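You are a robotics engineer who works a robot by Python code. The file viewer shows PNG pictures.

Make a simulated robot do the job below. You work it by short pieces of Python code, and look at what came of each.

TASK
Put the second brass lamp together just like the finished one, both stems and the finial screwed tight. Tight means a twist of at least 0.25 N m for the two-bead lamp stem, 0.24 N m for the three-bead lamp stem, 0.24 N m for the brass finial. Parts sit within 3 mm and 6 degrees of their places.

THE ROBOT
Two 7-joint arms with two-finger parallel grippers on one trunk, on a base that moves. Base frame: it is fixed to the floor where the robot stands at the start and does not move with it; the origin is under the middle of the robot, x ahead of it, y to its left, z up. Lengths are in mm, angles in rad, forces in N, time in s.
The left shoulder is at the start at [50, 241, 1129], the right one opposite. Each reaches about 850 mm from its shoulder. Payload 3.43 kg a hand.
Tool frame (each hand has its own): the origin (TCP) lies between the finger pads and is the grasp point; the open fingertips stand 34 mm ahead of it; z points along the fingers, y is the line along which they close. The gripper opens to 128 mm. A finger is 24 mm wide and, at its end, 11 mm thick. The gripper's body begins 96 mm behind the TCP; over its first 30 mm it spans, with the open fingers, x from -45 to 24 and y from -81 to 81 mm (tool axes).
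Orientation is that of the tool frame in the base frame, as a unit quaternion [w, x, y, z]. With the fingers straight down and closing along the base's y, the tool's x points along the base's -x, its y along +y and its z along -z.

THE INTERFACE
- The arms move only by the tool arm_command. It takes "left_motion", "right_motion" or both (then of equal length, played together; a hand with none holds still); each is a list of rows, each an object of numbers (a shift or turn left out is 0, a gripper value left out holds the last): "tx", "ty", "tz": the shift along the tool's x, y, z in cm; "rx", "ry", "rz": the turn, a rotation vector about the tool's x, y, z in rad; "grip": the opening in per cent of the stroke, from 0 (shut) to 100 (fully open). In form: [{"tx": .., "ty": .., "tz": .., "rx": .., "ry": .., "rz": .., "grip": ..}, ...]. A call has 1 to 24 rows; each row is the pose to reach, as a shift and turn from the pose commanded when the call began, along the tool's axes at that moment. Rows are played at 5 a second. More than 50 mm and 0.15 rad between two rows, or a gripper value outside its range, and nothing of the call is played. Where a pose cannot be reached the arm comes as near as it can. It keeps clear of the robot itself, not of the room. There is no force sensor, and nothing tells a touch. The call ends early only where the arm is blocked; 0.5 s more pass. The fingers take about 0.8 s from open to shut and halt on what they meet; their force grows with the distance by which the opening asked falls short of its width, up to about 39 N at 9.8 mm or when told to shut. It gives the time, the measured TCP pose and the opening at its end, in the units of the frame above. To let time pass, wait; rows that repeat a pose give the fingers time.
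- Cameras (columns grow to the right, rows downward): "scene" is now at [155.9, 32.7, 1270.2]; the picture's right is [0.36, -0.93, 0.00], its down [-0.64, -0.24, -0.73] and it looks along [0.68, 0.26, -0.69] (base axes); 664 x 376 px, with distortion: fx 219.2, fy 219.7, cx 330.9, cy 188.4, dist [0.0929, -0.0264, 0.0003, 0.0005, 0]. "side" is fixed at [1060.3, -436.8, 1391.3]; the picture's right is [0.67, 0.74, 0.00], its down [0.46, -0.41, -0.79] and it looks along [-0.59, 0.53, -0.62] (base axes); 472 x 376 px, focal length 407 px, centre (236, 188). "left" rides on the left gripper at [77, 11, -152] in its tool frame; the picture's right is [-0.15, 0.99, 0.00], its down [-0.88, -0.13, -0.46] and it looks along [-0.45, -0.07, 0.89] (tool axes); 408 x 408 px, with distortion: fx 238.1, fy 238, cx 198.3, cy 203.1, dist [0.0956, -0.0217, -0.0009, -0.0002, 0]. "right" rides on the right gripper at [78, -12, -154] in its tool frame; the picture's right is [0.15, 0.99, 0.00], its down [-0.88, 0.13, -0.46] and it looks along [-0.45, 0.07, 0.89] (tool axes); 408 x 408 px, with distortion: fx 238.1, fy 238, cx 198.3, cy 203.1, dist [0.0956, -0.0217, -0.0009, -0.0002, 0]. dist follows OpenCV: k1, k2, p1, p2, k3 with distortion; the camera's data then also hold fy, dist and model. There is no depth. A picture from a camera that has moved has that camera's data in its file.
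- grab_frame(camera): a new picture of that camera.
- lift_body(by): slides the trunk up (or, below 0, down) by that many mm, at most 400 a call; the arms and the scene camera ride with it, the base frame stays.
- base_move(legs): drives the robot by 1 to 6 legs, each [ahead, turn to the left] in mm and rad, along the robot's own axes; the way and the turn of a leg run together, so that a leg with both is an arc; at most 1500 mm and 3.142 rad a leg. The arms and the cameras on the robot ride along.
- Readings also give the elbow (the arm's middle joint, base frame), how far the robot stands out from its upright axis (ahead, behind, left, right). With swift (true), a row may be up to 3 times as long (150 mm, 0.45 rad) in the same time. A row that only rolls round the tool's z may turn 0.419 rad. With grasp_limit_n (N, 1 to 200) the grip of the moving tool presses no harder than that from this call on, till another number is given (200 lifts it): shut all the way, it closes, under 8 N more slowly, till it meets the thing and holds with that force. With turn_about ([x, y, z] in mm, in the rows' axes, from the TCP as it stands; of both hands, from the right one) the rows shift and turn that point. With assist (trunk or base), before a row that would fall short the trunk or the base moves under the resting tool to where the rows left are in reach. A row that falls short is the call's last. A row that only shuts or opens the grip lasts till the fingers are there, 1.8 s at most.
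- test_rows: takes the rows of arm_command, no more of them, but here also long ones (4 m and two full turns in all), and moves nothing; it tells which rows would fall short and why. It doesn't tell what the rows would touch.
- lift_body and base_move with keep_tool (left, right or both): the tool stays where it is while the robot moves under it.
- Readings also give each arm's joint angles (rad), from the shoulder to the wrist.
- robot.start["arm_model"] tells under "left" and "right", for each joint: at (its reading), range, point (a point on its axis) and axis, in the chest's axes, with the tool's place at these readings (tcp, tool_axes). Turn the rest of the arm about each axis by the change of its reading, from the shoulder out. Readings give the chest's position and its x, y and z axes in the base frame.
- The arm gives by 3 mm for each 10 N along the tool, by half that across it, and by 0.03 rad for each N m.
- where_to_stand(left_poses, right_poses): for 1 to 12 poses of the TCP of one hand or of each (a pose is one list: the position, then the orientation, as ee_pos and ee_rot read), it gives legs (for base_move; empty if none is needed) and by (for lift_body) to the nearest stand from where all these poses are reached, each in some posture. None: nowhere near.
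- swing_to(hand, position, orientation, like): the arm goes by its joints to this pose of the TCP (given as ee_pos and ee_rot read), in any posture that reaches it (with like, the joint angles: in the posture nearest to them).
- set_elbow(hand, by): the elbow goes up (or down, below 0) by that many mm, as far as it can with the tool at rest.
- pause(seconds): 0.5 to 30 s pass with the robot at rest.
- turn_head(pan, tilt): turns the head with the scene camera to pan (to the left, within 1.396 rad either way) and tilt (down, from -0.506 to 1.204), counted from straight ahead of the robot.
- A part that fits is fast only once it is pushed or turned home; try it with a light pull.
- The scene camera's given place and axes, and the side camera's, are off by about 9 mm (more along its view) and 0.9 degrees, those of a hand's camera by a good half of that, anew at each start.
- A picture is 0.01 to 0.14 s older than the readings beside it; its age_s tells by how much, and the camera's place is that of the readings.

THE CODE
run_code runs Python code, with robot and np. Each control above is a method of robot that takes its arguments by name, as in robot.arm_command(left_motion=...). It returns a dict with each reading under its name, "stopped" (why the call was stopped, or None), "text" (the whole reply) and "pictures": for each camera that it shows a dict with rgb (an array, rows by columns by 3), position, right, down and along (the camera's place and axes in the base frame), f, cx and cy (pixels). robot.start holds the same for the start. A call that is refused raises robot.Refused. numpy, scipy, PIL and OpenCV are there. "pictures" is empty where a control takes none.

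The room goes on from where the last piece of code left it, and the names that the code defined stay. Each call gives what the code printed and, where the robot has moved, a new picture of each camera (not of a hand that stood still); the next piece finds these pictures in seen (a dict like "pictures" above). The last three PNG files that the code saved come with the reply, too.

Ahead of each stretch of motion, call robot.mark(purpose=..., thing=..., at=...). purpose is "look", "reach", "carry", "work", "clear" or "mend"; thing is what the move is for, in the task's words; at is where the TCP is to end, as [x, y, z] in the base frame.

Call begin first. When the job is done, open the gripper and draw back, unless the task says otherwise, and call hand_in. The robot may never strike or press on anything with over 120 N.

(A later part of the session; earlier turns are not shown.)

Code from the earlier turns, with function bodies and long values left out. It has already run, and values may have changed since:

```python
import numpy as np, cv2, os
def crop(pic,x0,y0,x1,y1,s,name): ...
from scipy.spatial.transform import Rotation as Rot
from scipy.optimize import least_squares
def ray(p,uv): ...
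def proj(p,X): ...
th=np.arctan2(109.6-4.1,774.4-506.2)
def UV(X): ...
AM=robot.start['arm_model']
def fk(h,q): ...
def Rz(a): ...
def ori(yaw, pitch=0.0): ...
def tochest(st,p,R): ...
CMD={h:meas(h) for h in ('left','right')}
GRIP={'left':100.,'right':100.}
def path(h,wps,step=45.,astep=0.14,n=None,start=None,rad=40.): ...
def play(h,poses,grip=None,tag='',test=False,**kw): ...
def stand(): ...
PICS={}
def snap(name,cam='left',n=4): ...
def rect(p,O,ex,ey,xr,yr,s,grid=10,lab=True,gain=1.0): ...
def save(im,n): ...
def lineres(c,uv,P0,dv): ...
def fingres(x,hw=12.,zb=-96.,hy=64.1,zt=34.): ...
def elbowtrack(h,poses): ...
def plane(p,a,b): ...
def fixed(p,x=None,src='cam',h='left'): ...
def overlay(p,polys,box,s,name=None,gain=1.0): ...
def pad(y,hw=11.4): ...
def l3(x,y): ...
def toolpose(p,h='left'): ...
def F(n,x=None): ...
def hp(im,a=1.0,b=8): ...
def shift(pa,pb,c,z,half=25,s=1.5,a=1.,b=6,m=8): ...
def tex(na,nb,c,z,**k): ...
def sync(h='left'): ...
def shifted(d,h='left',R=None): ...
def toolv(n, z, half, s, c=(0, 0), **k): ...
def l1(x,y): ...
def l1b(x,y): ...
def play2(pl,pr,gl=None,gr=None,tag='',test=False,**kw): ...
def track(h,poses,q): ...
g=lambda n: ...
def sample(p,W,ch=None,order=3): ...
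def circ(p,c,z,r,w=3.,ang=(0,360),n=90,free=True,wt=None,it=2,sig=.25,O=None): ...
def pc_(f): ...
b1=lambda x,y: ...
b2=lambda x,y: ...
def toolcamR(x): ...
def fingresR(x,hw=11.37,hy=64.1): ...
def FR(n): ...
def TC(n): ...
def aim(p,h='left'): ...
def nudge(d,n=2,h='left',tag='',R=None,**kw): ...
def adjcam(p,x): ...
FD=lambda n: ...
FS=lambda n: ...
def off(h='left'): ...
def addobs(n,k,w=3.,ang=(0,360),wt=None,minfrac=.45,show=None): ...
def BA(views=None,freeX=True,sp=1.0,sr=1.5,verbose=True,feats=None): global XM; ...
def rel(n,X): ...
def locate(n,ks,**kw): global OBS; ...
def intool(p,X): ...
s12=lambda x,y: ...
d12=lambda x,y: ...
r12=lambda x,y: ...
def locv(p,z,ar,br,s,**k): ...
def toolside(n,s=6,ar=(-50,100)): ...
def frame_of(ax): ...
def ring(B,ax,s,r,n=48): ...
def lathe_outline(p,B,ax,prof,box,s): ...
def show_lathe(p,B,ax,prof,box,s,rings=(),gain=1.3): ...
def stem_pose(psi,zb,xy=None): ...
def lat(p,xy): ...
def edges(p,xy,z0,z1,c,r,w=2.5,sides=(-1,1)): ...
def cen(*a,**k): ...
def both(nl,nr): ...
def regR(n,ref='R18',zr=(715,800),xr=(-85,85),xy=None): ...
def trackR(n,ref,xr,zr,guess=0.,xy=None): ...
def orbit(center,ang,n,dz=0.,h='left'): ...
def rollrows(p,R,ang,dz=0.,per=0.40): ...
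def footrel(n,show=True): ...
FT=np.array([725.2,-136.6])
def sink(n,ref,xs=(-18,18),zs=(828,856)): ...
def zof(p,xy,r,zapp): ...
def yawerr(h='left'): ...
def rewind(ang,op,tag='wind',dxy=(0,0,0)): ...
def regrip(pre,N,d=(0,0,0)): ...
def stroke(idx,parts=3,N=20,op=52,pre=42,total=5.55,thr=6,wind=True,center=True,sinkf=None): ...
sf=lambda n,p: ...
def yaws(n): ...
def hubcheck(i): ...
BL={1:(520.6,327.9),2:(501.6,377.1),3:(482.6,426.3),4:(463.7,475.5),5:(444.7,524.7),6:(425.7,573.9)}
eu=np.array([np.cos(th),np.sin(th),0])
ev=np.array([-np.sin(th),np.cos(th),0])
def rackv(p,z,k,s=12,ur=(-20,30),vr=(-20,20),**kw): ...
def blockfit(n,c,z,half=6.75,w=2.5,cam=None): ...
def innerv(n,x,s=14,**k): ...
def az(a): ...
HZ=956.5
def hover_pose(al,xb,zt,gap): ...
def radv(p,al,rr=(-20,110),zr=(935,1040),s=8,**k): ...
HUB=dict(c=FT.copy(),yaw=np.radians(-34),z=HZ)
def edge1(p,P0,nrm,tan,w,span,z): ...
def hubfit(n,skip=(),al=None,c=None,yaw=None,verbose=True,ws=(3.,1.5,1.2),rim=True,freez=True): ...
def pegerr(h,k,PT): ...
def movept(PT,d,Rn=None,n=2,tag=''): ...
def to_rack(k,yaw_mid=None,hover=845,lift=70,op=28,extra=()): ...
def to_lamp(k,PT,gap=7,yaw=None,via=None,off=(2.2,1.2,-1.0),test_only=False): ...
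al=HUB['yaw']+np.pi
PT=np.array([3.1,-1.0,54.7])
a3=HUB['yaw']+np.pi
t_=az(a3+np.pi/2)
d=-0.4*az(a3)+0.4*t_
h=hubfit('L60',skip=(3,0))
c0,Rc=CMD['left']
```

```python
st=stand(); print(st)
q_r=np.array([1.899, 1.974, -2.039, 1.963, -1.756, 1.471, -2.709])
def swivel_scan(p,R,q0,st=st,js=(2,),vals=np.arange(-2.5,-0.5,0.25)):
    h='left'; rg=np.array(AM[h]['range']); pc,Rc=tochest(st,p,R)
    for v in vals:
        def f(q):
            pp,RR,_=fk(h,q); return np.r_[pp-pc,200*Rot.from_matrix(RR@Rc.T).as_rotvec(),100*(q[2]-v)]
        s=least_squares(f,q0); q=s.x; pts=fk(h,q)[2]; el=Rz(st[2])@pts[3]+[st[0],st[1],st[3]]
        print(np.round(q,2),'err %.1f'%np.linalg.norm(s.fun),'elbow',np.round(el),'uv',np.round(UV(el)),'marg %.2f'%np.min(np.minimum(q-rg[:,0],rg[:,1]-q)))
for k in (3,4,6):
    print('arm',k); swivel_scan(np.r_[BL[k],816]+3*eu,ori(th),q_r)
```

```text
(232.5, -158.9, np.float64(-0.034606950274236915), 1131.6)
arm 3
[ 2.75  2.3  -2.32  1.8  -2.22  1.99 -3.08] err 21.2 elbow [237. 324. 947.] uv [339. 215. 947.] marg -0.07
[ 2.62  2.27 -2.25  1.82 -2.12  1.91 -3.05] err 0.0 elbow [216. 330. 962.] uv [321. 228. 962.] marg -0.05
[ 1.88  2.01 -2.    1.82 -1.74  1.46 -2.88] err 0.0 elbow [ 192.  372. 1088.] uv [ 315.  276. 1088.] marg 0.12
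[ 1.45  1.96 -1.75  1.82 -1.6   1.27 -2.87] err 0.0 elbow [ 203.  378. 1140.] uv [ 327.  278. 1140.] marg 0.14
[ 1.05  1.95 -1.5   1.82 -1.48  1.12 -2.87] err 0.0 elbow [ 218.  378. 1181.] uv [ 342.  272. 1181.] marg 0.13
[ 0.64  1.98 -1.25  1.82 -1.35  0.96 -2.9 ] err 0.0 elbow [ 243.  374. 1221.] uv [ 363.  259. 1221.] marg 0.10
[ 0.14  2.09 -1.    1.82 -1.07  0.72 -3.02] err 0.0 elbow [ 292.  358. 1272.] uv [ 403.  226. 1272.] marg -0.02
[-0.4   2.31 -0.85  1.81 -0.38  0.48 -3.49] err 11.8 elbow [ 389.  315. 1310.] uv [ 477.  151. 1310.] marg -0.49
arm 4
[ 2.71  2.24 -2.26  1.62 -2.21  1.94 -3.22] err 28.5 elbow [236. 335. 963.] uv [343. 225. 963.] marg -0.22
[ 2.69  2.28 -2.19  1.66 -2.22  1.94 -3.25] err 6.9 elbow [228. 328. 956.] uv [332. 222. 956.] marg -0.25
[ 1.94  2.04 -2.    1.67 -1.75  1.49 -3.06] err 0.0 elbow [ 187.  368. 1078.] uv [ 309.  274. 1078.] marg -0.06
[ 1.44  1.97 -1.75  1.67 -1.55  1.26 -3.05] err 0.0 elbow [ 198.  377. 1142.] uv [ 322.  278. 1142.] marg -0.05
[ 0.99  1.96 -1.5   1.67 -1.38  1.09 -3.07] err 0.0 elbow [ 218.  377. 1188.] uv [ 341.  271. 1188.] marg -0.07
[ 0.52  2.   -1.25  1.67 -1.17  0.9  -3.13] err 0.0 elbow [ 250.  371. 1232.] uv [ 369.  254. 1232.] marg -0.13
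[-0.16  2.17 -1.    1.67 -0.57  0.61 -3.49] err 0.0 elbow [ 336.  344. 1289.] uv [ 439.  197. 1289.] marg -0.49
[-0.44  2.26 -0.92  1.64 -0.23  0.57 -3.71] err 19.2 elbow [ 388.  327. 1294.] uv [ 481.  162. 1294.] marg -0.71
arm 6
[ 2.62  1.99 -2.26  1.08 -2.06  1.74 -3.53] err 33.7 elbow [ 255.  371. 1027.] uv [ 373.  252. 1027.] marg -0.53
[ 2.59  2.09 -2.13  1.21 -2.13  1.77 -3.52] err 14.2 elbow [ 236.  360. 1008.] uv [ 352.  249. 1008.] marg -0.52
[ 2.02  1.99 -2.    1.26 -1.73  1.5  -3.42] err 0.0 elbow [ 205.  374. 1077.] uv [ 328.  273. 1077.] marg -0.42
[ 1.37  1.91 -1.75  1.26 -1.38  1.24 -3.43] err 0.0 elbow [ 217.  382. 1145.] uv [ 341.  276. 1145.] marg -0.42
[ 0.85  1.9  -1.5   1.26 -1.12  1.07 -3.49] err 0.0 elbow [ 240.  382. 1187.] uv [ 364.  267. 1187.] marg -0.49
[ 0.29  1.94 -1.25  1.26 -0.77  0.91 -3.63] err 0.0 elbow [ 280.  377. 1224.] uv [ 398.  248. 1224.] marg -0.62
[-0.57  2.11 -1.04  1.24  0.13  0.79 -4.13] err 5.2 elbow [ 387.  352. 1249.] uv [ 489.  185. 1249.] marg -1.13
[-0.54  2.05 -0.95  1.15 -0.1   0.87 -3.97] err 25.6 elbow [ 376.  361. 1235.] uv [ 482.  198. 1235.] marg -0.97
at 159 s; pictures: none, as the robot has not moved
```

```python
YAW=HUB['yaw']+np.pi
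def to_rack2(k,yr,hover=847,lift=75,op=28,go=True):
    global YAW
    c0,Rc=CMD['left']; y0=YAW
    hov=np.r_[BL[k],hover]+3*eu+[1.8,0.5,0]
    f=lambda s: ori(y0+(yr-y0)*s)
    mid=np.array([535,240,985.])
    ps=path('left',[(c0+[0,0,lift],ori(y0)),([640,40,1065],f(0.35)),(mid,f(0.7)),(hov+[6,-22,65],f(1)),(hov,f(1))],rad=30,astep=0.148)
    r=play('left',ps+[(hov-[0,0,32],f(1))],test=True); assert 'every row' in r['text']
    if not go: return ps
    robot.mark(purpose='reach',thing='lamp arm',at=list(np.r_[BL[k],816]+3*eu))
    g0=GRIP['left']*1.28
    play('left',ps,grip=[g0]*3+[op]*(len(ps)-3),tag='over arm%d'%k); YAW=yr
ps=to_rack2(4,th+np.pi,go=False); elbowtrack('left',ps[::3]+[ps[-1]])
to_rack2(4,th+np.pi)
snap('L62'); snap('R62','right')
save(radv(FR('R62'),al,rr=(-100,135),zr=(930,1030),s=6),'a.png')
```

```text
20 every row is in reach
[ 698. -118. 1019.] [ 2.01  0.33 -1.77  1.52 -1.16  1.55  0.6 ] 0.0 elbow uv [ 583.  -65. 1254.]
[ 668.  -37. 1067.] [ 2.13  0.58 -1.76  1.71 -1.09  1.64  0.72] 0.0 elbow uv [ 572.   18. 1273.]
[ 619.   80. 1049.] [ 2.2   1.   -1.81  2.   -1.14  1.7   0.85] 0.0 elbow uv [ 538.  137. 1237.]
[ 562.  188. 1006.] [ 2.21  1.45 -1.84  2.2  -1.29  1.83  0.81] 0.0 elbow uv [ 465.  230. 1161.]
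[518. 302. 964.] [ 2.16  1.84 -1.8   2.15 -1.51  1.93  0.55] 0.0 elbow uv [ 374.  267. 1092.]
[484. 420. 923.] [ 2.09  2.02 -1.78  1.88 -1.7   1.88  0.23] 0.0 elbow uv [ 324.  272. 1070.]
[469. 475. 847.] [ 2.07  2.06 -1.96  1.68 -1.79  1.65  0.07] 0.0 elbow uv [ 311.  271. 1063.]
[469. 475. 847.] [ 2.07  2.06 -1.96  1.68 -1.79  1.65  0.07] 0.0 elbow uv [ 311.  271. 1063.]
20 every row is in reach
[83] left t 163.0 pos [470.5 476.  847.8] err [1.43 0.6  0.8 ] rot err(base,mrad) [ 2.34 -1.59 -4.69] open 28.0 q [1.756, 2.016, -1.81, 1.681, -1.66, 1.508, 0.084] chest [233.2, -159.0, 1129.7]
at 163 s; pictures: scene, left, side, a.png
```

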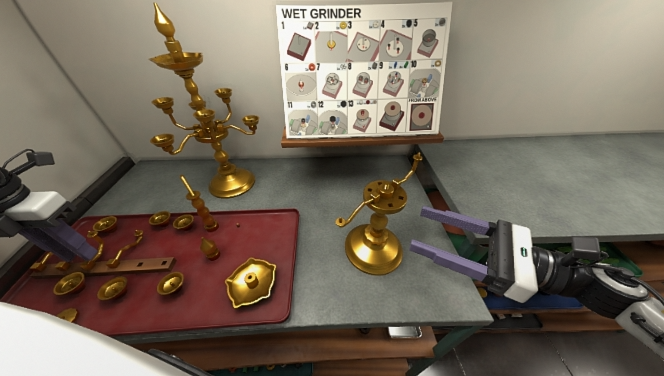

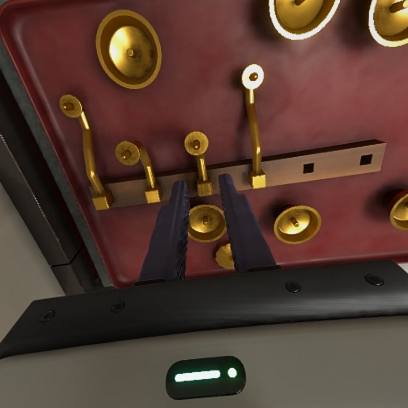

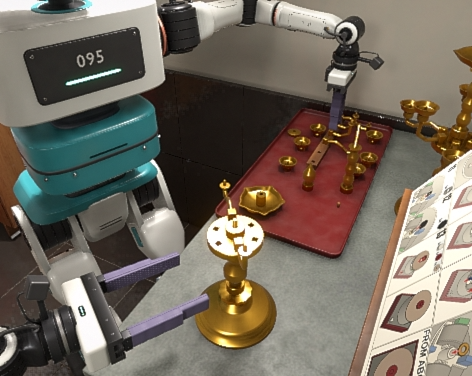

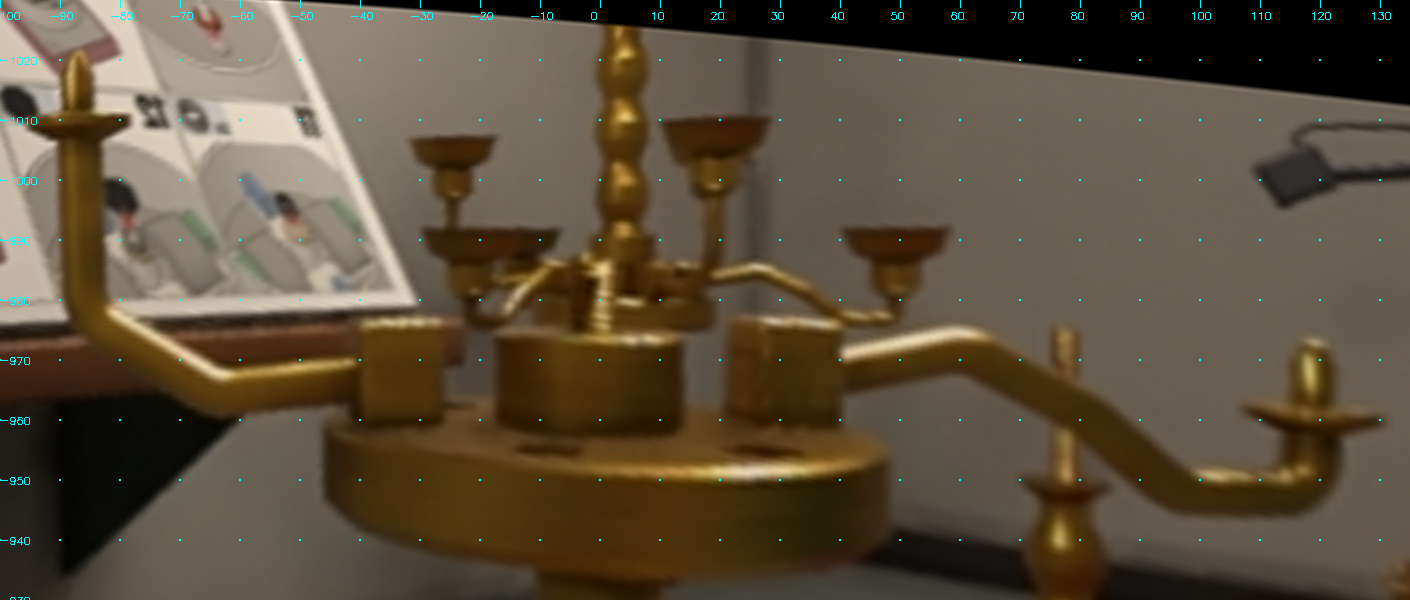

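```python
p=locate('L62',['cF','cB'])
b=intool(p,[*BL[4],794.5]); print(b)
print(blockfit('L62',b[:2],b[2]))
save(toolv('L62',b[2],30,10),'a.png')
O=np.zeros(3)
save(rect(p,[0,0,760.],eu,ev,(450,780),(330,560),3.0,grid=20),'b.png')
print(UV([*BL[6],0]))
```

```text
L62 cF (558.02, 553.47) z 790.1 r 24.08 n 60/60 rms 0.08 
L62 cB (440.58, 366.24) z 790.1 r 24.23 n 60/60 rms 0.12 
L62 adj [ 1.76  1.25 -0.84  0.9  -0.6   0.15] tcp [472.26 477.25 846.96]
[-8.63  0.52 52.43]
{'x+': np.float64(-1.9930691169611858), 'x-': np.float64(-15.078235270833401), 'y+': np.float64(6.400978799002927), 'y-': np.float64(-6.563288207485921)}
[606.53 374.93   0.  ]
at 163 s; pictures: a.png, b.png
```

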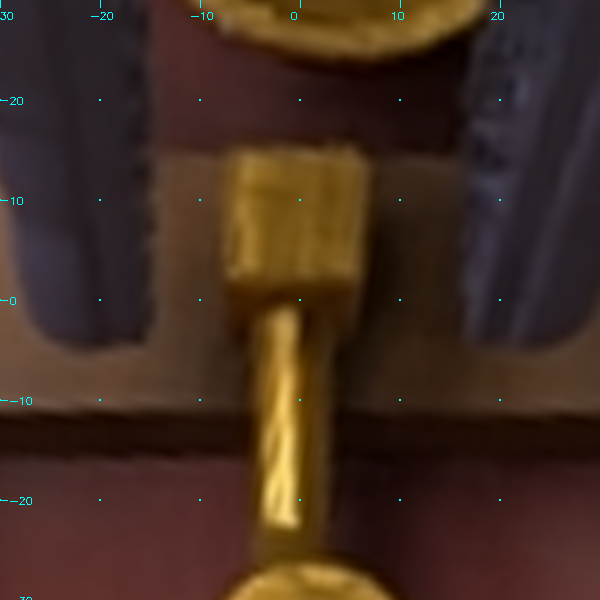

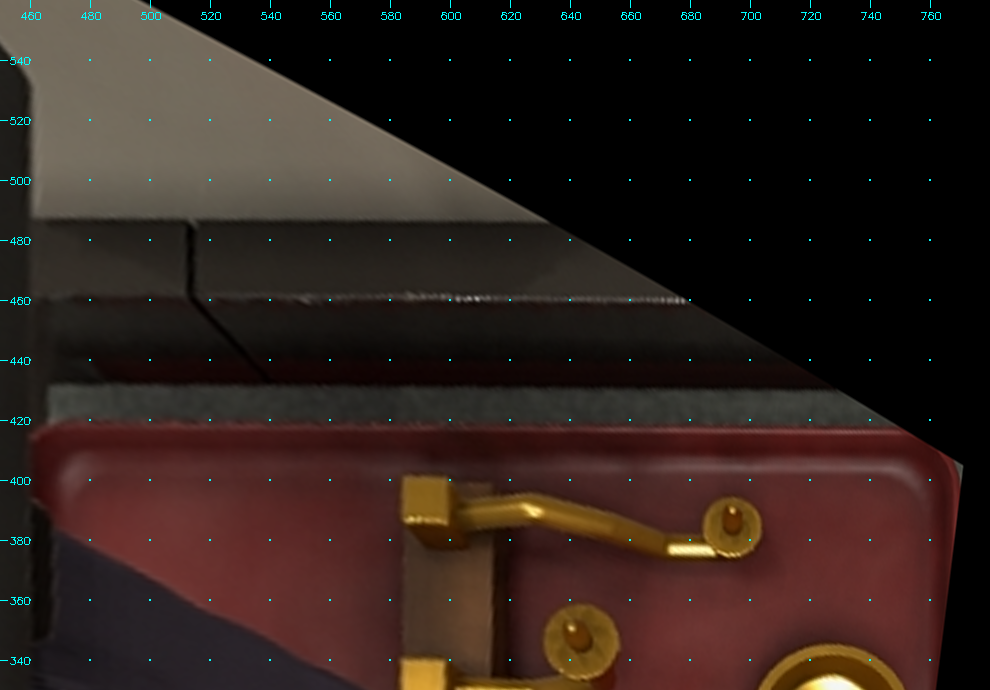

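```python
c0,Rc=CMD['left']; d=Rc@np.array([-5.5,0.2,31.4])
tg=shifted(d)
play('left',path('left',[(tg[0]+[0,0,14],tg[1]),tg],n=3,rad=0),tag='down to arm4')
p=snap('L63'); p=locate('L63',['cF','cB']); b=intool(p,[*BL[4],794.5]); print(b)
print(blockfit('L63',b[:2],b[2]))
save(toolv('L63',b[2],25,12),'a.png')
```

```text
[84] left t 163.9 pos [463.7 472.8 816.4] err [-0.32 -0.4   0.8 ] rot err(base,mrad) [-0.37  1.96 -2.72] open 28.0 q [1.733, 2.023, -1.892, 1.682, -1.663, 1.405, 0.086] chest [233.3, -159.0, 1129.7]
L63 cF (557.52, 552.99) z 790.1 r 23.99 n 42/60 rms 0.07 
L63 cB (440.91, 366.47) z 790.1 r 24.09 n 59/60 rms 0.11 
L63 adj [ 2.15  1.65  0.1   0.47 -0.27 -1.06] tcp [465.85 474.45 816.5 ]
[-1.51  0.13 22.  ]
{'x+': np.float64(4.834535051132387), 'x-': np.float64(-7.963105772750552), 'y+': np.float64(7.114520146315504), 'y-': np.float64(-6.992978744323906)}
at 164 s; pictures: scene, left, side, a.png
```

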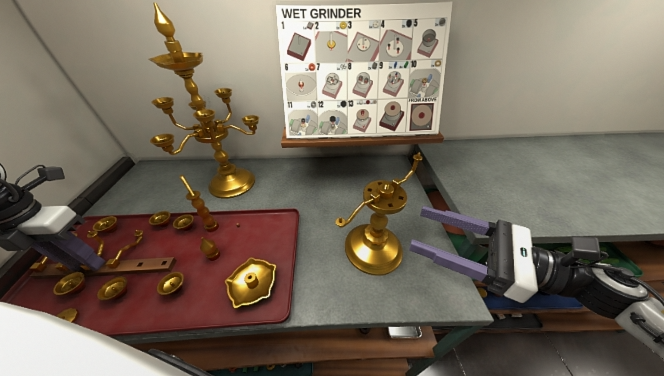

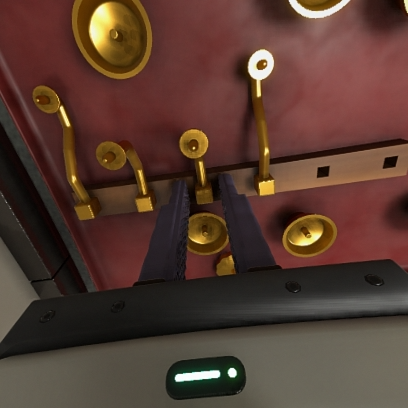

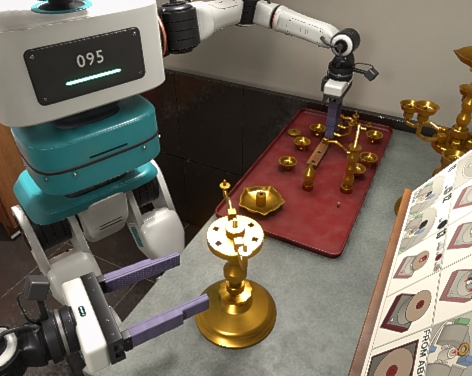

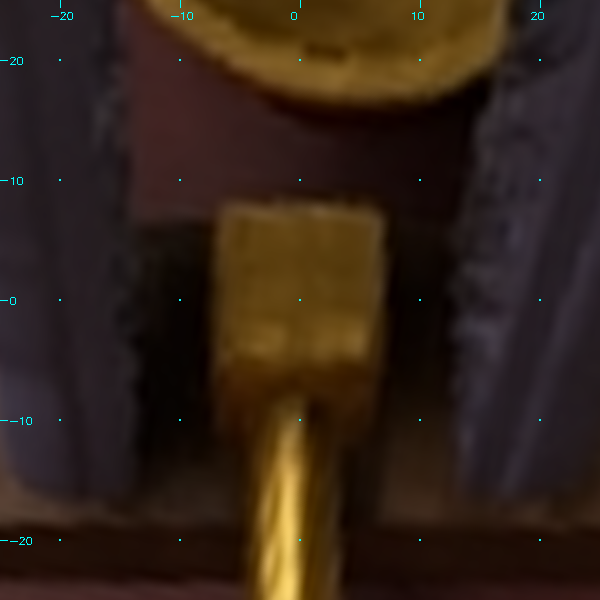

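```python
tg=shifted(1.4*eu)
play('left',[tg,tg,tg],grip=[20,0,0],tag='grip arm4')
snap('L64'); p=locate('L64',['cF','cB']); b=intool(p,[*BL[4],794.5]); print(b); print(blockfit('L64',b[:2],b[2]))
robot.mark(purpose='carry',thing='lamp arm',at=list(np.r_[FT,995]+35*az(HUB['yaw']+2*np.pi/3)))
c0,Rc=CMD['left']
play('left',[(c0+[0,0,z],Rc) for z in (2,6,11,17,24,32)],tag='lift arm4')
snap('L65'); print(blockfit('L65',b[:2],b[2]))
save([toolv('L64',b[2],30,9,c=(15,0)),toolv('L65',b[2],30,9,c=(15,0))],'a.png')
crop(PICS['L64'],150,110,270,230,6,'b.png');crop(PICS['L65'],150,110,270,230,6,'c.png')
```

```text
[85] left t 164.8 pos [464.7 473.9 817.9] err [-0.62  0.18  2.3 ] rot err(base,mrad) [-0.37  1.96 -2.72] open 12.7 q [1.733, 2.019, -1.892, 1.681, -1.663, 1.405, 0.086] chest [233.2, -159.0, 1129.7]
L64 cF (557.79, 554.03) z 790.1 r 24.12 n 42/60 rms 0.09 
L64 cB (440.10, 366.48) z 790.1 r 24.23 n 60/60 rms 0.13 
L64 adj [ 2.05  0.81 -1.07  0.85 -0.36  0.41] tcp [466.75 474.71 816.83]
[-2.45  0.06 22.33]
{'x+': np.float64(3.5101380544804193), 'x-': np.float64(-8.88857621151488), 'y+': np.float64(6.6175997580188275), 'y-': np.float64(-6.496797110988258)}
[86] left t 166.4 pos [464.1 472.4 848. ] err [-1.22 -1.32  0.4 ] rot err(base,mrad) [-0.37  1.96 -2.72] open 12.7 q [1.791, 2.042, -1.84, 1.705, -1.681, 1.515, 0.086] chest [233.0, -159.8, 1134.9]
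{'x+': np.float64(4.661526336798493), 'x-': np.float64(-8.133956375119586), 'y+': np.float64(6.814285721784515), 'y-': np.float64(-6.7469966164158)}
at 166 s; pictures: scene, left, side, a.png, b.png, c.png
```

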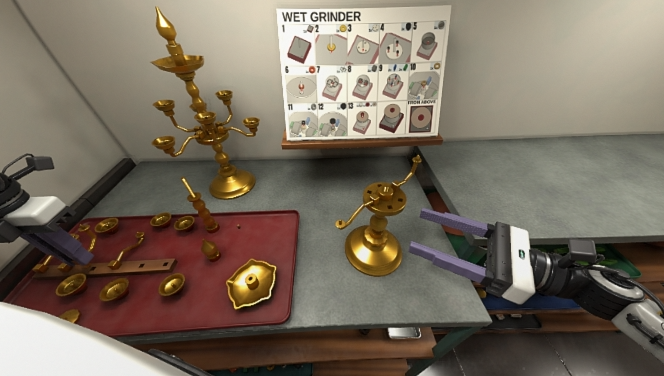

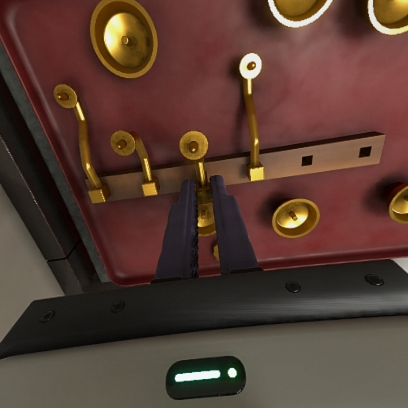

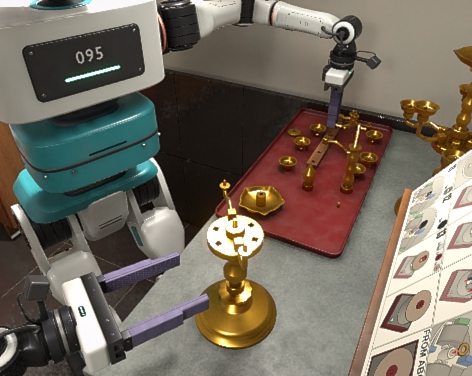

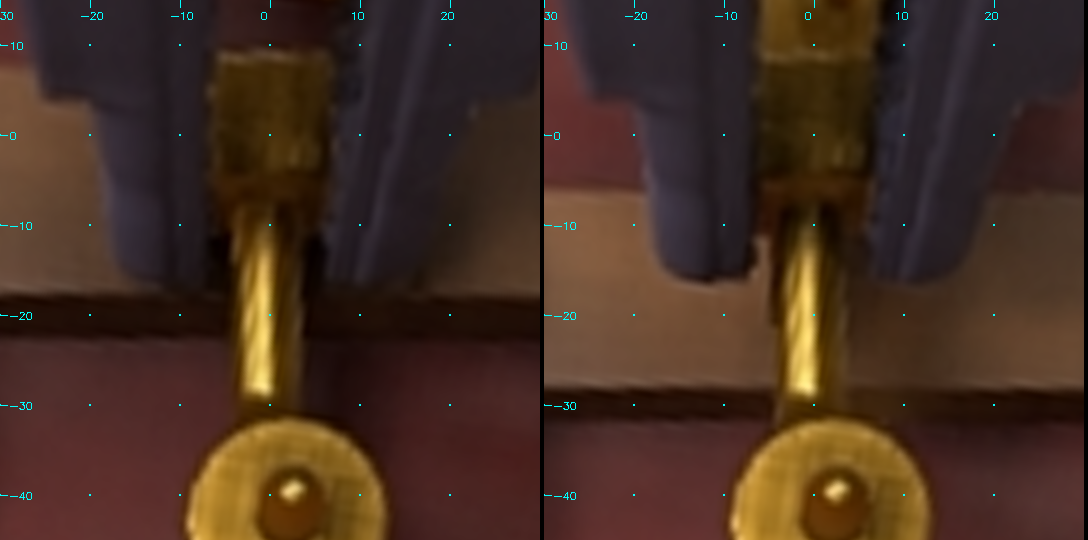

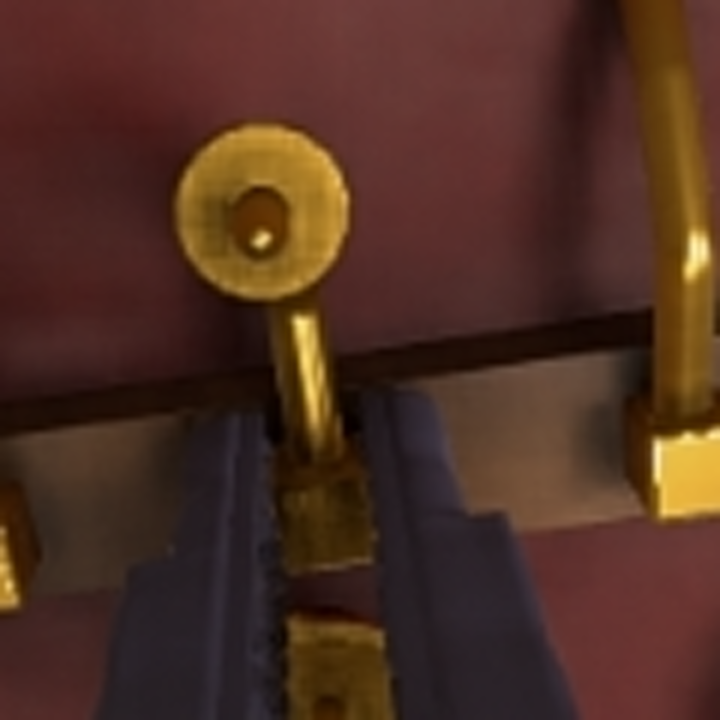

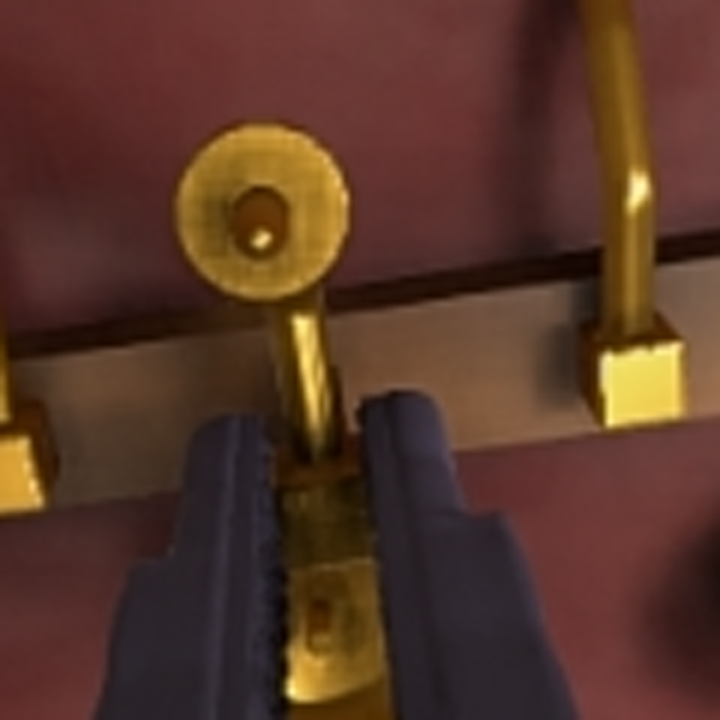

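```python
def to_lamp2(k,PT,yl,gap=7,off=(2.2,0.8,-1.0),go=True,wp=None):
    global YAW
    al=HUB['yaw']+k*np.pi/3
    c0,Rc=CMD['left']; y0=YAW; R=ori(yl)
    tgt=np.r_[HUB['c'],HZ+gap]+32*az(al)-R@PT+np.array(off)
    f=lambda s: ori(y0+(yl-y0)*s)
    wp=wp(f,tgt) if wp else [(c0+[0,-8,75],f(0.03)),([535,240,1030],f(0.3)),([640,40,1090],f(0.7)),(tgt+[-4,8,55],f(0.98)),(tgt,R)]
    ps=path('left',wp,rad=30,astep=0.148)
    r=play('left',ps+[(tgt-[0,0,26],R)],test=True); assert 'every row' in r['text']
    if not go: return ps
    robot.mark(purpose='carry',thing='lamp arm',at=list(tgt-[0,0,gap+17]))
    play('left',ps,tag='arm over hole %d'%k); YAW=yl
HUB['yaw']=np.radians(-32.8); HUB['c']=np.array([726.2,-137.2])
PT=np.array([-3.4,-0.3,55.3])
to_lamp2(2,PT,HUB['yaw']+2*np.pi/3+np.pi)
snap('L66'); snap('R66','right')
save(toolv('L66',62,60,8,c=(-30,0)),'a.png')
save(radv(FR('R66'),np.radians(170),rr=(-60,60),zr=(930,1020),s=8),'b.png')
```

```text
20 every row is in reach
[87] left t 170.6 pos [ 731.3 -104.6 1018.7] err [ 0.87 -3.54  0.9 ] rot err(base,mrad) [ 0.    0.   -2.04] open 12.7 q [1.901, 0.339, -1.663, 1.41, -1.267, 1.635, 2.623] chest [233.5, -160.0, 1132.8]
at 171 s; pictures: scene, left, side, a.png, b.png
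```

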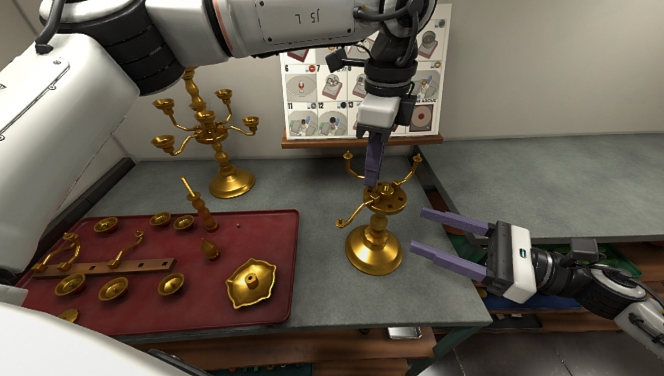

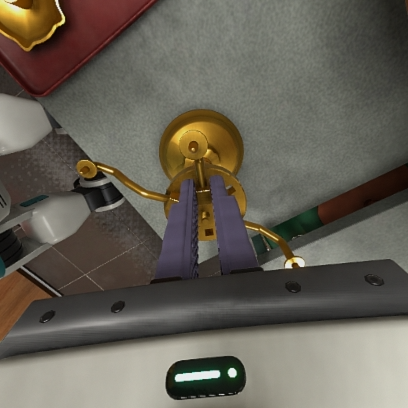

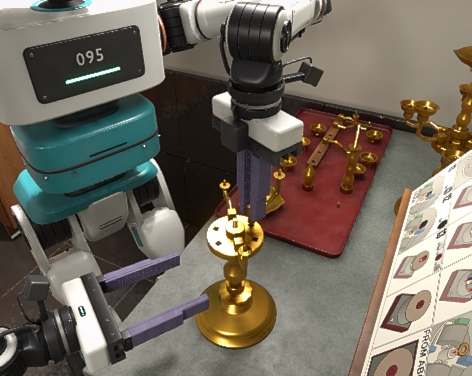

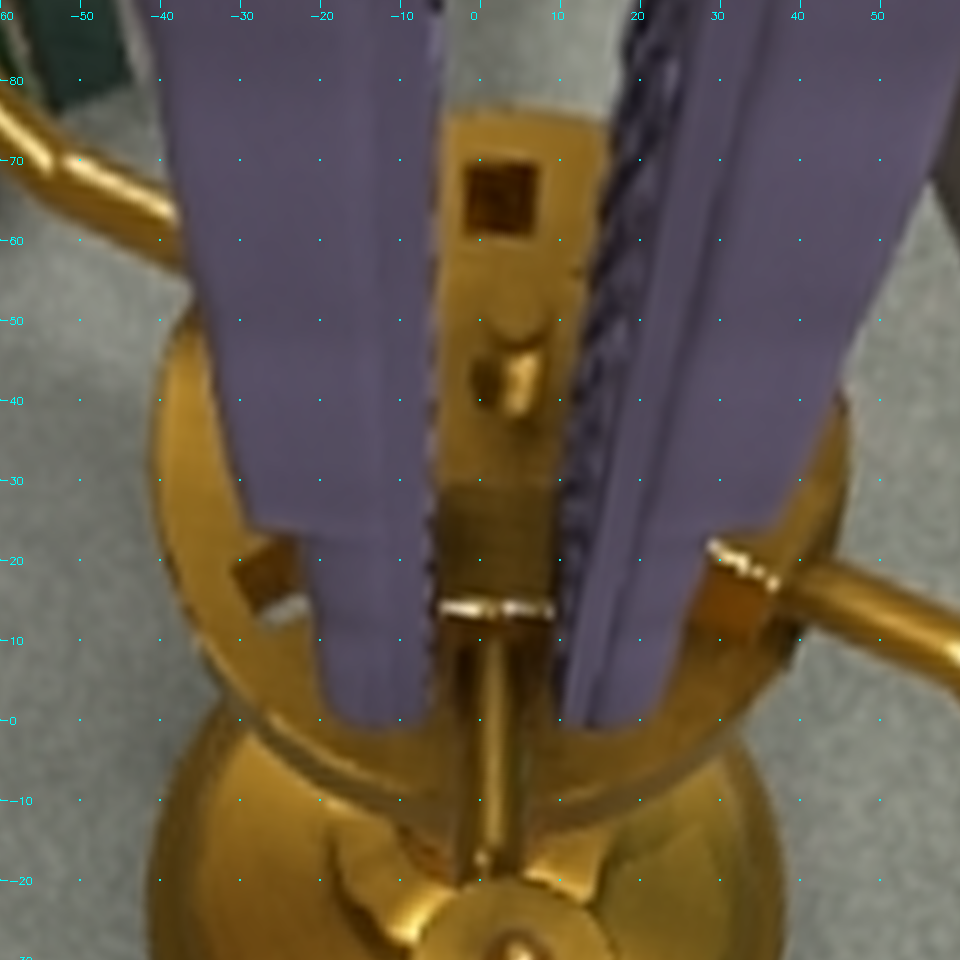

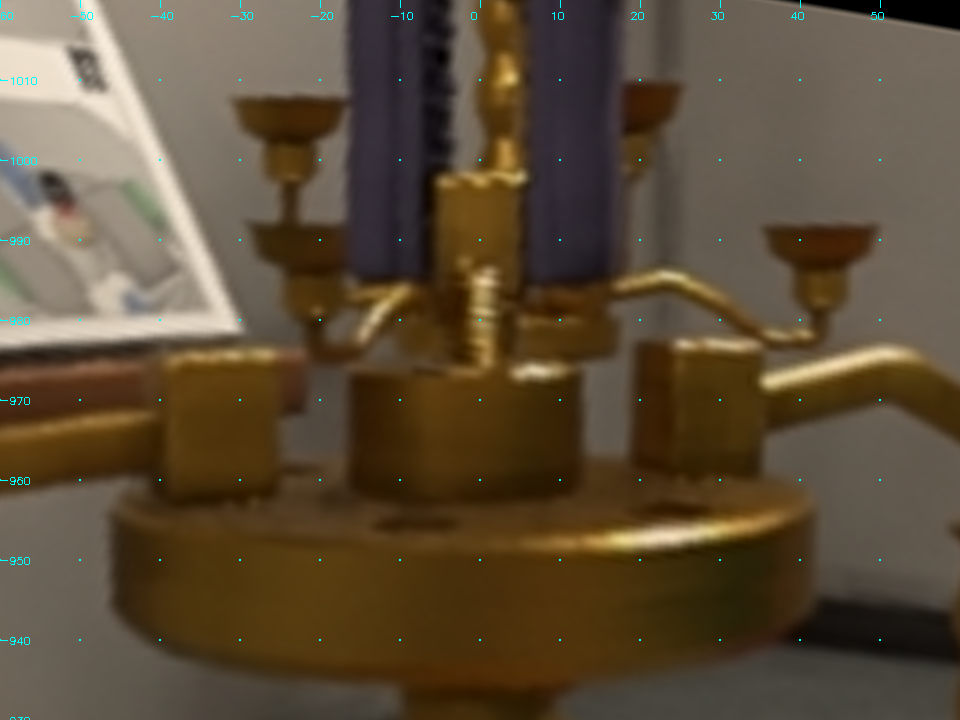

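```python
def fingermask(p):
    im=p['rgb'].astype(float); m=(im[...,2]>im[...,1]+2)&(im[...,2]>=im[...,0]-4)&(im.sum(2)<520)
    m[:165]=False; m[:,:140]=False; m[:,280:]=False
    return cv2.dilate(m.astype(np.uint8),np.ones((5,5),np.uint8))>0
def hubfit2(n,holes,c=None,yaw=None,z=None,rimang=np.r_[12:125:3,-125:-12:3,172:190:3],ws=(3.,1.5,1.2),show=None,wy=0.25,wz=0.5):
    p=F(n); c=np.array(HUB['c'] if c is None else c,float); y0=yaw=HUB['yaw'] if yaw is None else yaw; z0=z=HUB['z'] if z is None else z
    cam_az=np.arctan2(p['Rt'][1,0],p['Rt'][0,0]); M=fingermask(p)
    def ok(X):
        uv=np.ravel(proj(p,X)); return not M[int(round(uv[1])),int(round(uv[0]))]
    for w in ws:
        obs=[]
        for k in holes:
            a=yaw+k*np.pi/3; e1=az(a)[:2]; e2=az(a+np.pi/2)[:2]; hc=c+32*e1
            for j,(nn,tt) in enumerate(((e1,e2),(-e1,e2),(e2,e1),(-e2,e1))):
                for o in (-2.2,0,2.2):
                    X=hc+4.6*nn+o*tt
                    if not ok([*X,z]): continue
                    q=edge1(p,X,nn,tt,w,1.,z)
                    if q is not None: obs.append((k,j,proj(p,[*q,z])))
        for a in cam_az+np.radians(rimang):
            nn=az(a)[:2]
            if not ok([*(c+43*nn),z]): continue
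            q=edge1(p,c+43.0*nn,nn,az(a+np.pi/2)[:2],w,.5,z)
            if q is not None: obs.append((-1,0,proj(p,[*q,z])))
        D=ray(p,np.array([o[2] for o in obs])); K=np.array([o[0] for o in obs]); J=np.array([o[1] for o in obs])
        def res(x):
            Q=p['position'][:2]+D[:,:2]*((x[3]-p['position'][2])/D[:,2])[:,None]-x[:2]
            a=x[2]+K*np.pi/3; u=Q[:,0]*np.cos(a)+Q[:,1]*np.sin(a)-32.0; v=-Q[:,0]*np.sin(a)+Q[:,1]*np.cos(a)
            r=np.choose(J,[u,-u,v,-v])-x[4]; r=np.where(K<0,np.linalg.norm(Q,axis=1)-x[5],r)
            return np.r_[r,(x[3]-z0)*wz*.3,(x[4]-4.57)*1.5,(x[5]-42.98)*2.,np.degrees(x[2]-y0)*wy]
        s=least_squares(res,[*c,yaw,z,4.57,43.],loss='cauchy',f_scale=.25); c=s.x[:2]; yaw=s.x[2]; z=s.x[3]
    good=np.abs(s.fun[:-4])<.6
    print(n,'hub',c,'yaw %.2f z %.1f half %.2f R %.2f n %d/%d rms %.2f'%(np.degrees(yaw),z,s.x[4],s.x[5],good.sum(),len(good),np.sqrt(np.mean(s.fun[:-4][good]**2))))
    if show:
        uv=np.array([np.ravel(o[2]) for o in obs]); x0,y0_=(uv.min(0)-12).astype(int); x1,y1=(uv.max(0)+12).astype(int); S=8
        im=cv2.resize(p['rgb'][y0_:y1,x0:x1],None,fx=S,fy=S,interpolation=cv2.INTER_CUBIC)
        for u,g in zip(uv,good): cv2.circle(im,(int((u[0]-x0+.5)*S),int((u[1]-y0_+.5)*S)),2,(0,255,255) if g else (255,0,0),-1)
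        save(im,show)
    return dict(c=c,yaw=yaw,z=z,p=p)
def pegerr2(h,k,PT):
    p=h['p']; a=h['yaw']+k*np.pi/3; hole=np.r_[h['c'],h['z']]+32*az(a); e=p['tcp']+p['Rt']@PT-hole
    hy=np.arctan2(-p['Rt'][1,0],-p['Rt'][0,0]); dy=(hy-a+np.pi/2)%np.pi-np.pi/2
    print('peg - hole: radial %.2f tang %.2f gap %.2f  yaw %.2f deg'%(e@az(a),e@az(a+np.pi/2),e[2],np.degrees(dy))); return e,dy
p=F('L66'); c_=(p['tcp']+p['Rt']@np.array([-33,-2.4,62]))[:2]; print(c_)
h=hubfit2('L66',(5,1),c=c_,show='a.png'); e,dy=pegerr2(h,2,PT)
```

```text
[ 727.35 -137.6 ]
L66 hub [ 727.49 -135.79] yaw -33.20 z 959.7 half 4.53 R 43.27 n 78/84 rms 0.24
peg - hole: radial -4.18 tang -1.89 gap 3.71  yaw 0.31 deg
at 171 s; pictures: a.png
```

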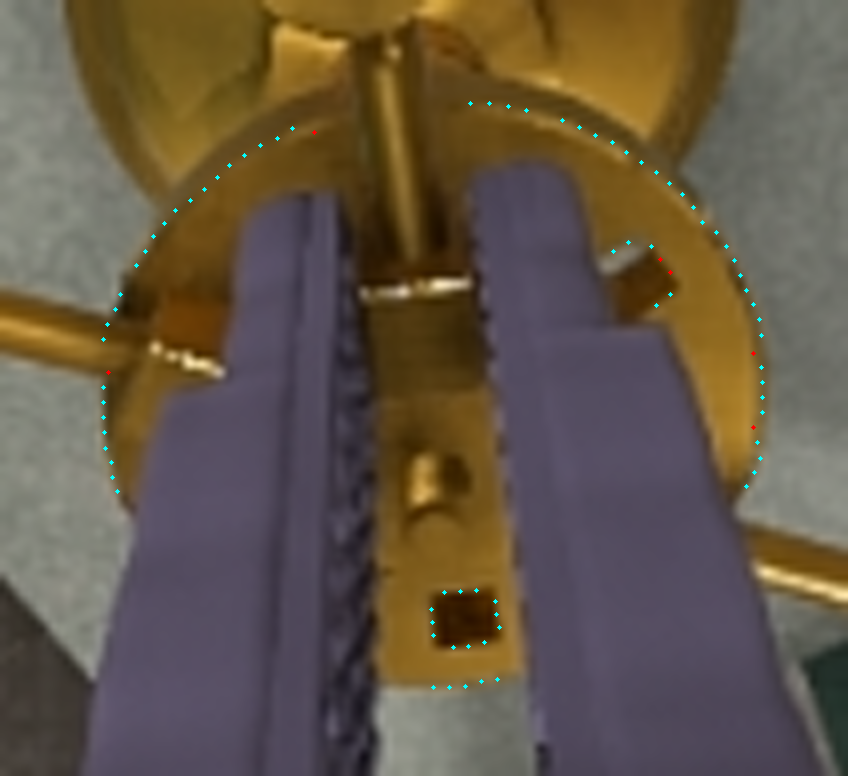

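```python
h=hubfit2('L66',(5,1),c=c_,z=956.3,wz=30,show='a.png'); e,dy=pegerr2(h,2,PT)
h=hubfit2('L66',(5,1),c=c_,z=956.3,wz=30,rimang=np.r_[172:190:3]); e,dy=pegerr2(h,2,PT)
h=hubfit2('L66',(5,1),c=c_,z=956.3,wz=30,rimang=np.r_[75:125:3,-125:-75:3,172:190:3]); e,dy=pegerr2(h,2,PT)
snap('D66','side'); snap('S66','scene')
a2=HUB['yaw']+2*np.pi/3
save([radv(FD('D66'),a2,rr=(-50,100),zr=(930,1050),s=5),radv(FS('S66'),a2,rr=(-50,100),zr=(930,1050),s=5)],'b.png')
```

```text
L66 hub [ 727.29 -137.64] yaw -33.19 z 956.3 half 4.58 R 43.84 n 64/75 rms 0.21
peg - hole: radial -2.33 tang -1.99 gap 7.11  yaw 0.30 deg
L66 hub [ 727.14 -138.09] yaw -32.85 z 956.3 half 4.64 R 43.04 n 25/25 rms 0.20
peg - hole: radial -1.88 tang -2.29 gap 7.11  yaw -0.03 deg
L66 hub [ 726.82 -138.14] yaw -32.61 z 956.3 half 4.64 R 43.32 n 41/42 rms 0.24
peg - hole: radial -1.83 tang -2.73 gap 7.11  yaw -0.28 deg
at 171 s; pictures: a.png, b.png
```

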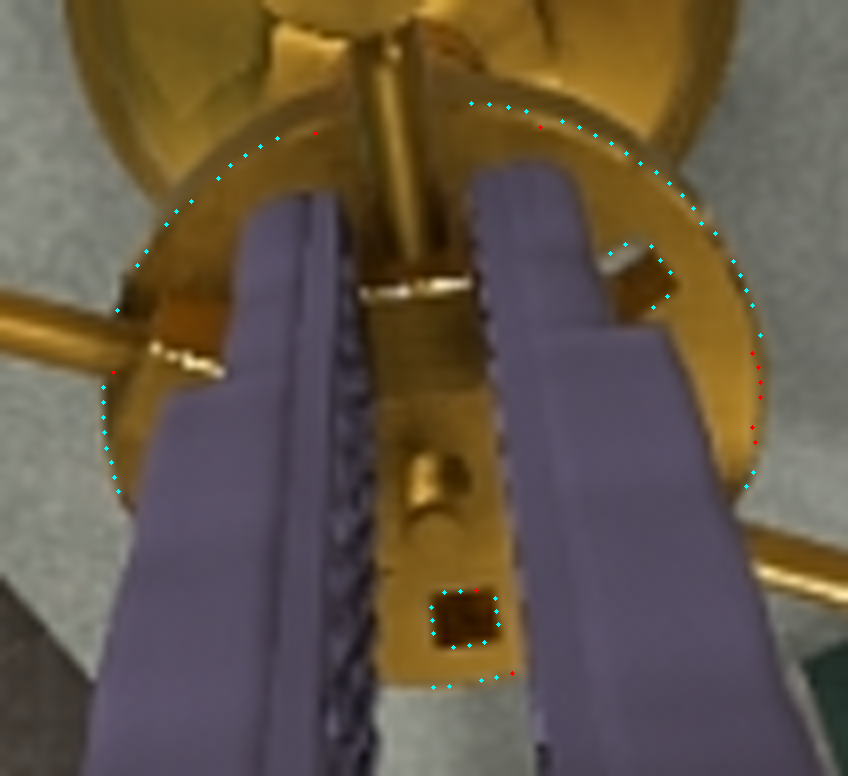

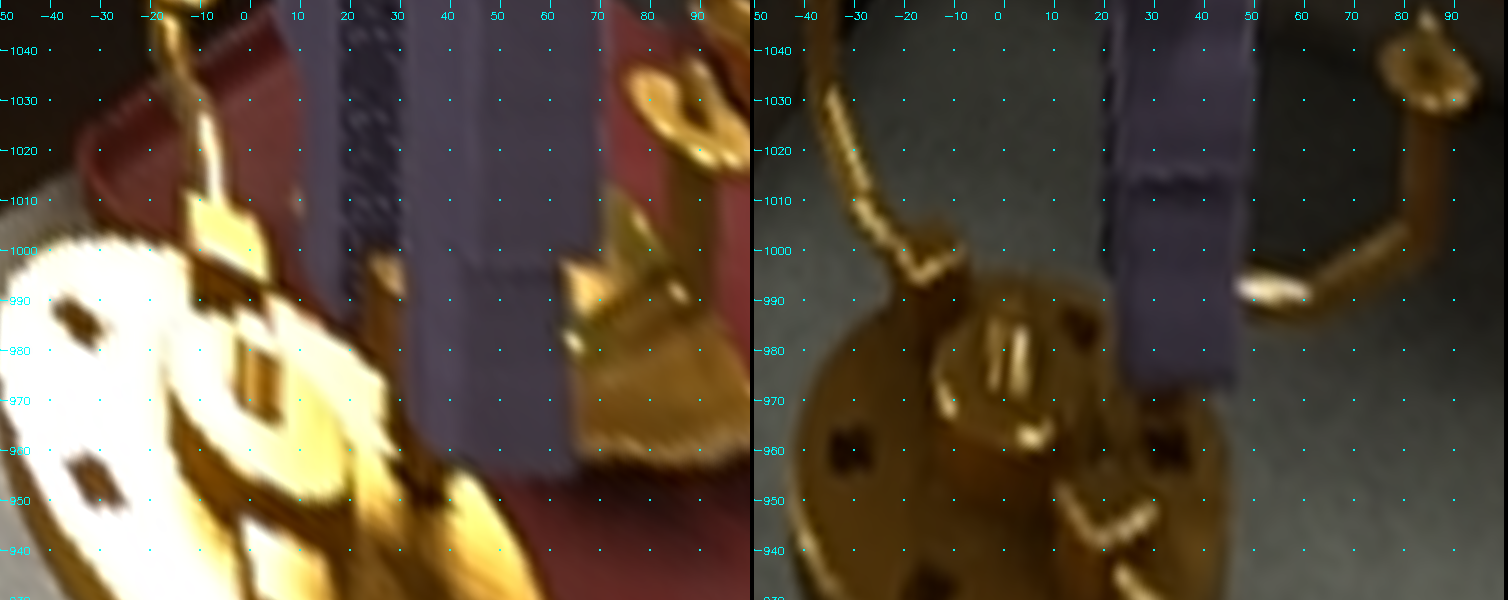

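```python
t_=az(a2+np.pi/2)
movept(PT,2.1*az(a2)+2.0*t_+[0,0,-4.6],n=2,tag='align')
def look_flip(n,k,holes,PT,zh=956.3,zprev=None):
    snap('L%d'%n); snap('R%d'%n,'right'); snap('S%d'%n,'scene')
    p=F('L%d'%n); a=HUB['yaw']+k*np.pi/3
    c_=(p['tcp']+p['Rt']@PT-32*az(a))[:2]
    h=hubfit2('L%d'%n,holes,c=c_,z=zh,wz=30); pegerr2(h,k,PT)
    h=hubfit2('L%d'%n,holes,c=h['c'],z=zh,wz=30,rimang=np.r_[172:190:3]); return (h,)+pegerr2(h,k,PT)
h,e,dy=look_flip(67,2,(5,1),PT)
save([radv(FR('R67'),np.radians(170),rr=(-45,45),zr=(940,1010),s=8),radv(FS('S67'),a2,rr=(-45,60),zr=(940,1010),s=8)],'a.png')
```

```text
[88] left t 171.3 pos [ 727.2  -99.7 1014.2] err [-1.33 -0.84  1.  ] rot err(base,mrad) [-0.07 -2.83 -2.04] open 12.7 q [1.897, 0.356, -1.665, 1.44, -1.272, 1.628, 2.63] chest [233.5, -159.9, 1132.8]
L67 hub [ 726.01 -136.2 ] yaw -33.14 z 956.3 half 4.22 R 43.61 n 52/65 rms 0.23
peg - hole: radial 1.02 tang 0.91 gap 2.60  yaw 0.12 deg
L67 hub [ 726.16 -137.16] yaw -32.78 z 956.3 half 4.59 R 43.00 n 18/18 rms 0.12
peg - hole: radial 1.98 tang 0.91 gap 2.60  yaw -0.23 deg
at 171 s; pictures: scene, left, side, a.png
```

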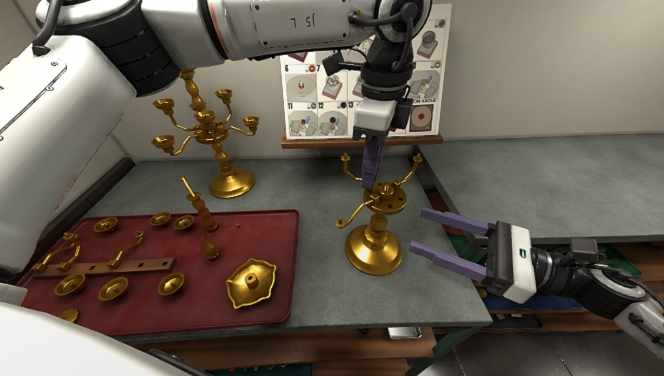

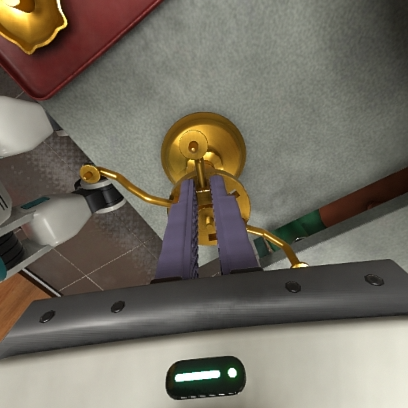

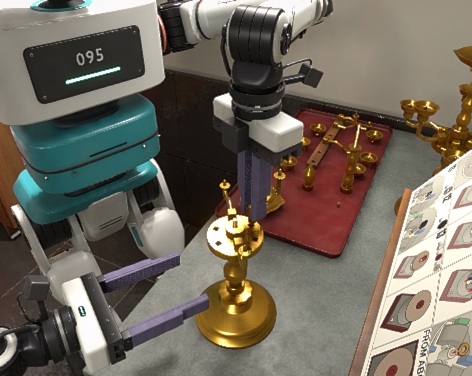

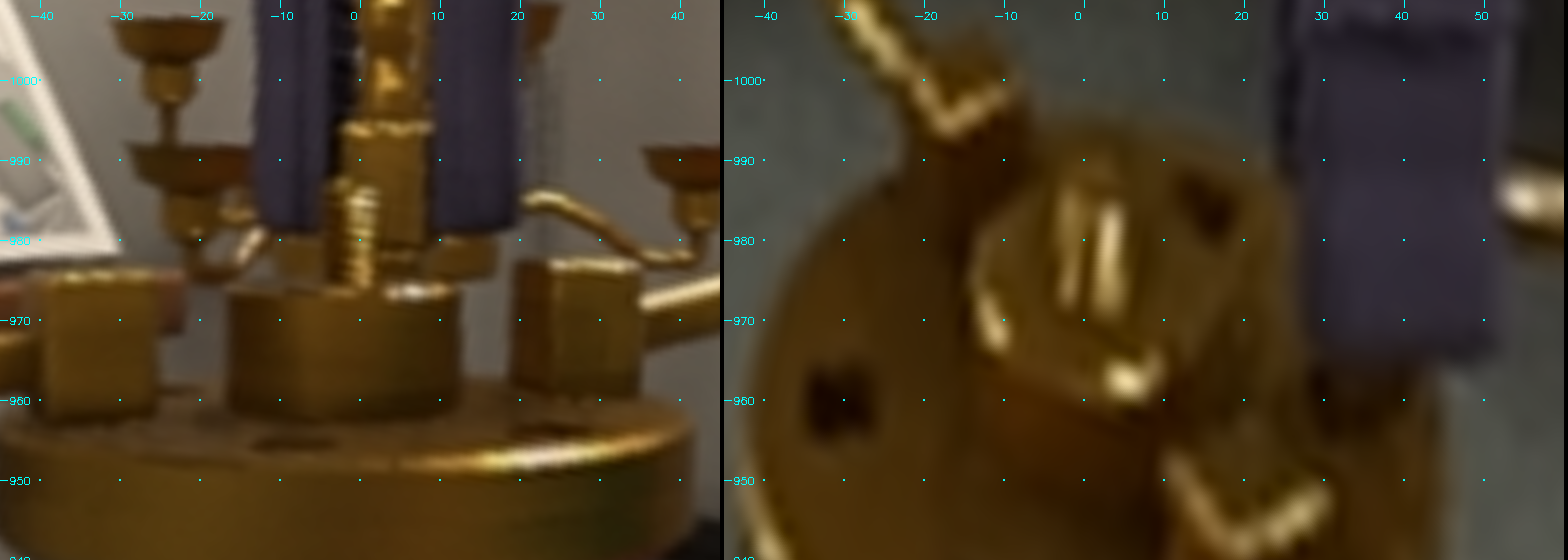

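```python
snap('L67',n=10)
save([toolv('L66',62.4,14,20,gain=2.2),toolv('L67',57.9,14,20,gain=2.2)],'a.png')
save(toolv('L67',57.9,60,8,c=(-30,0),gain=1.3),'b.png')
```

```text
at 171 s; pictures: a.png, b.png
```

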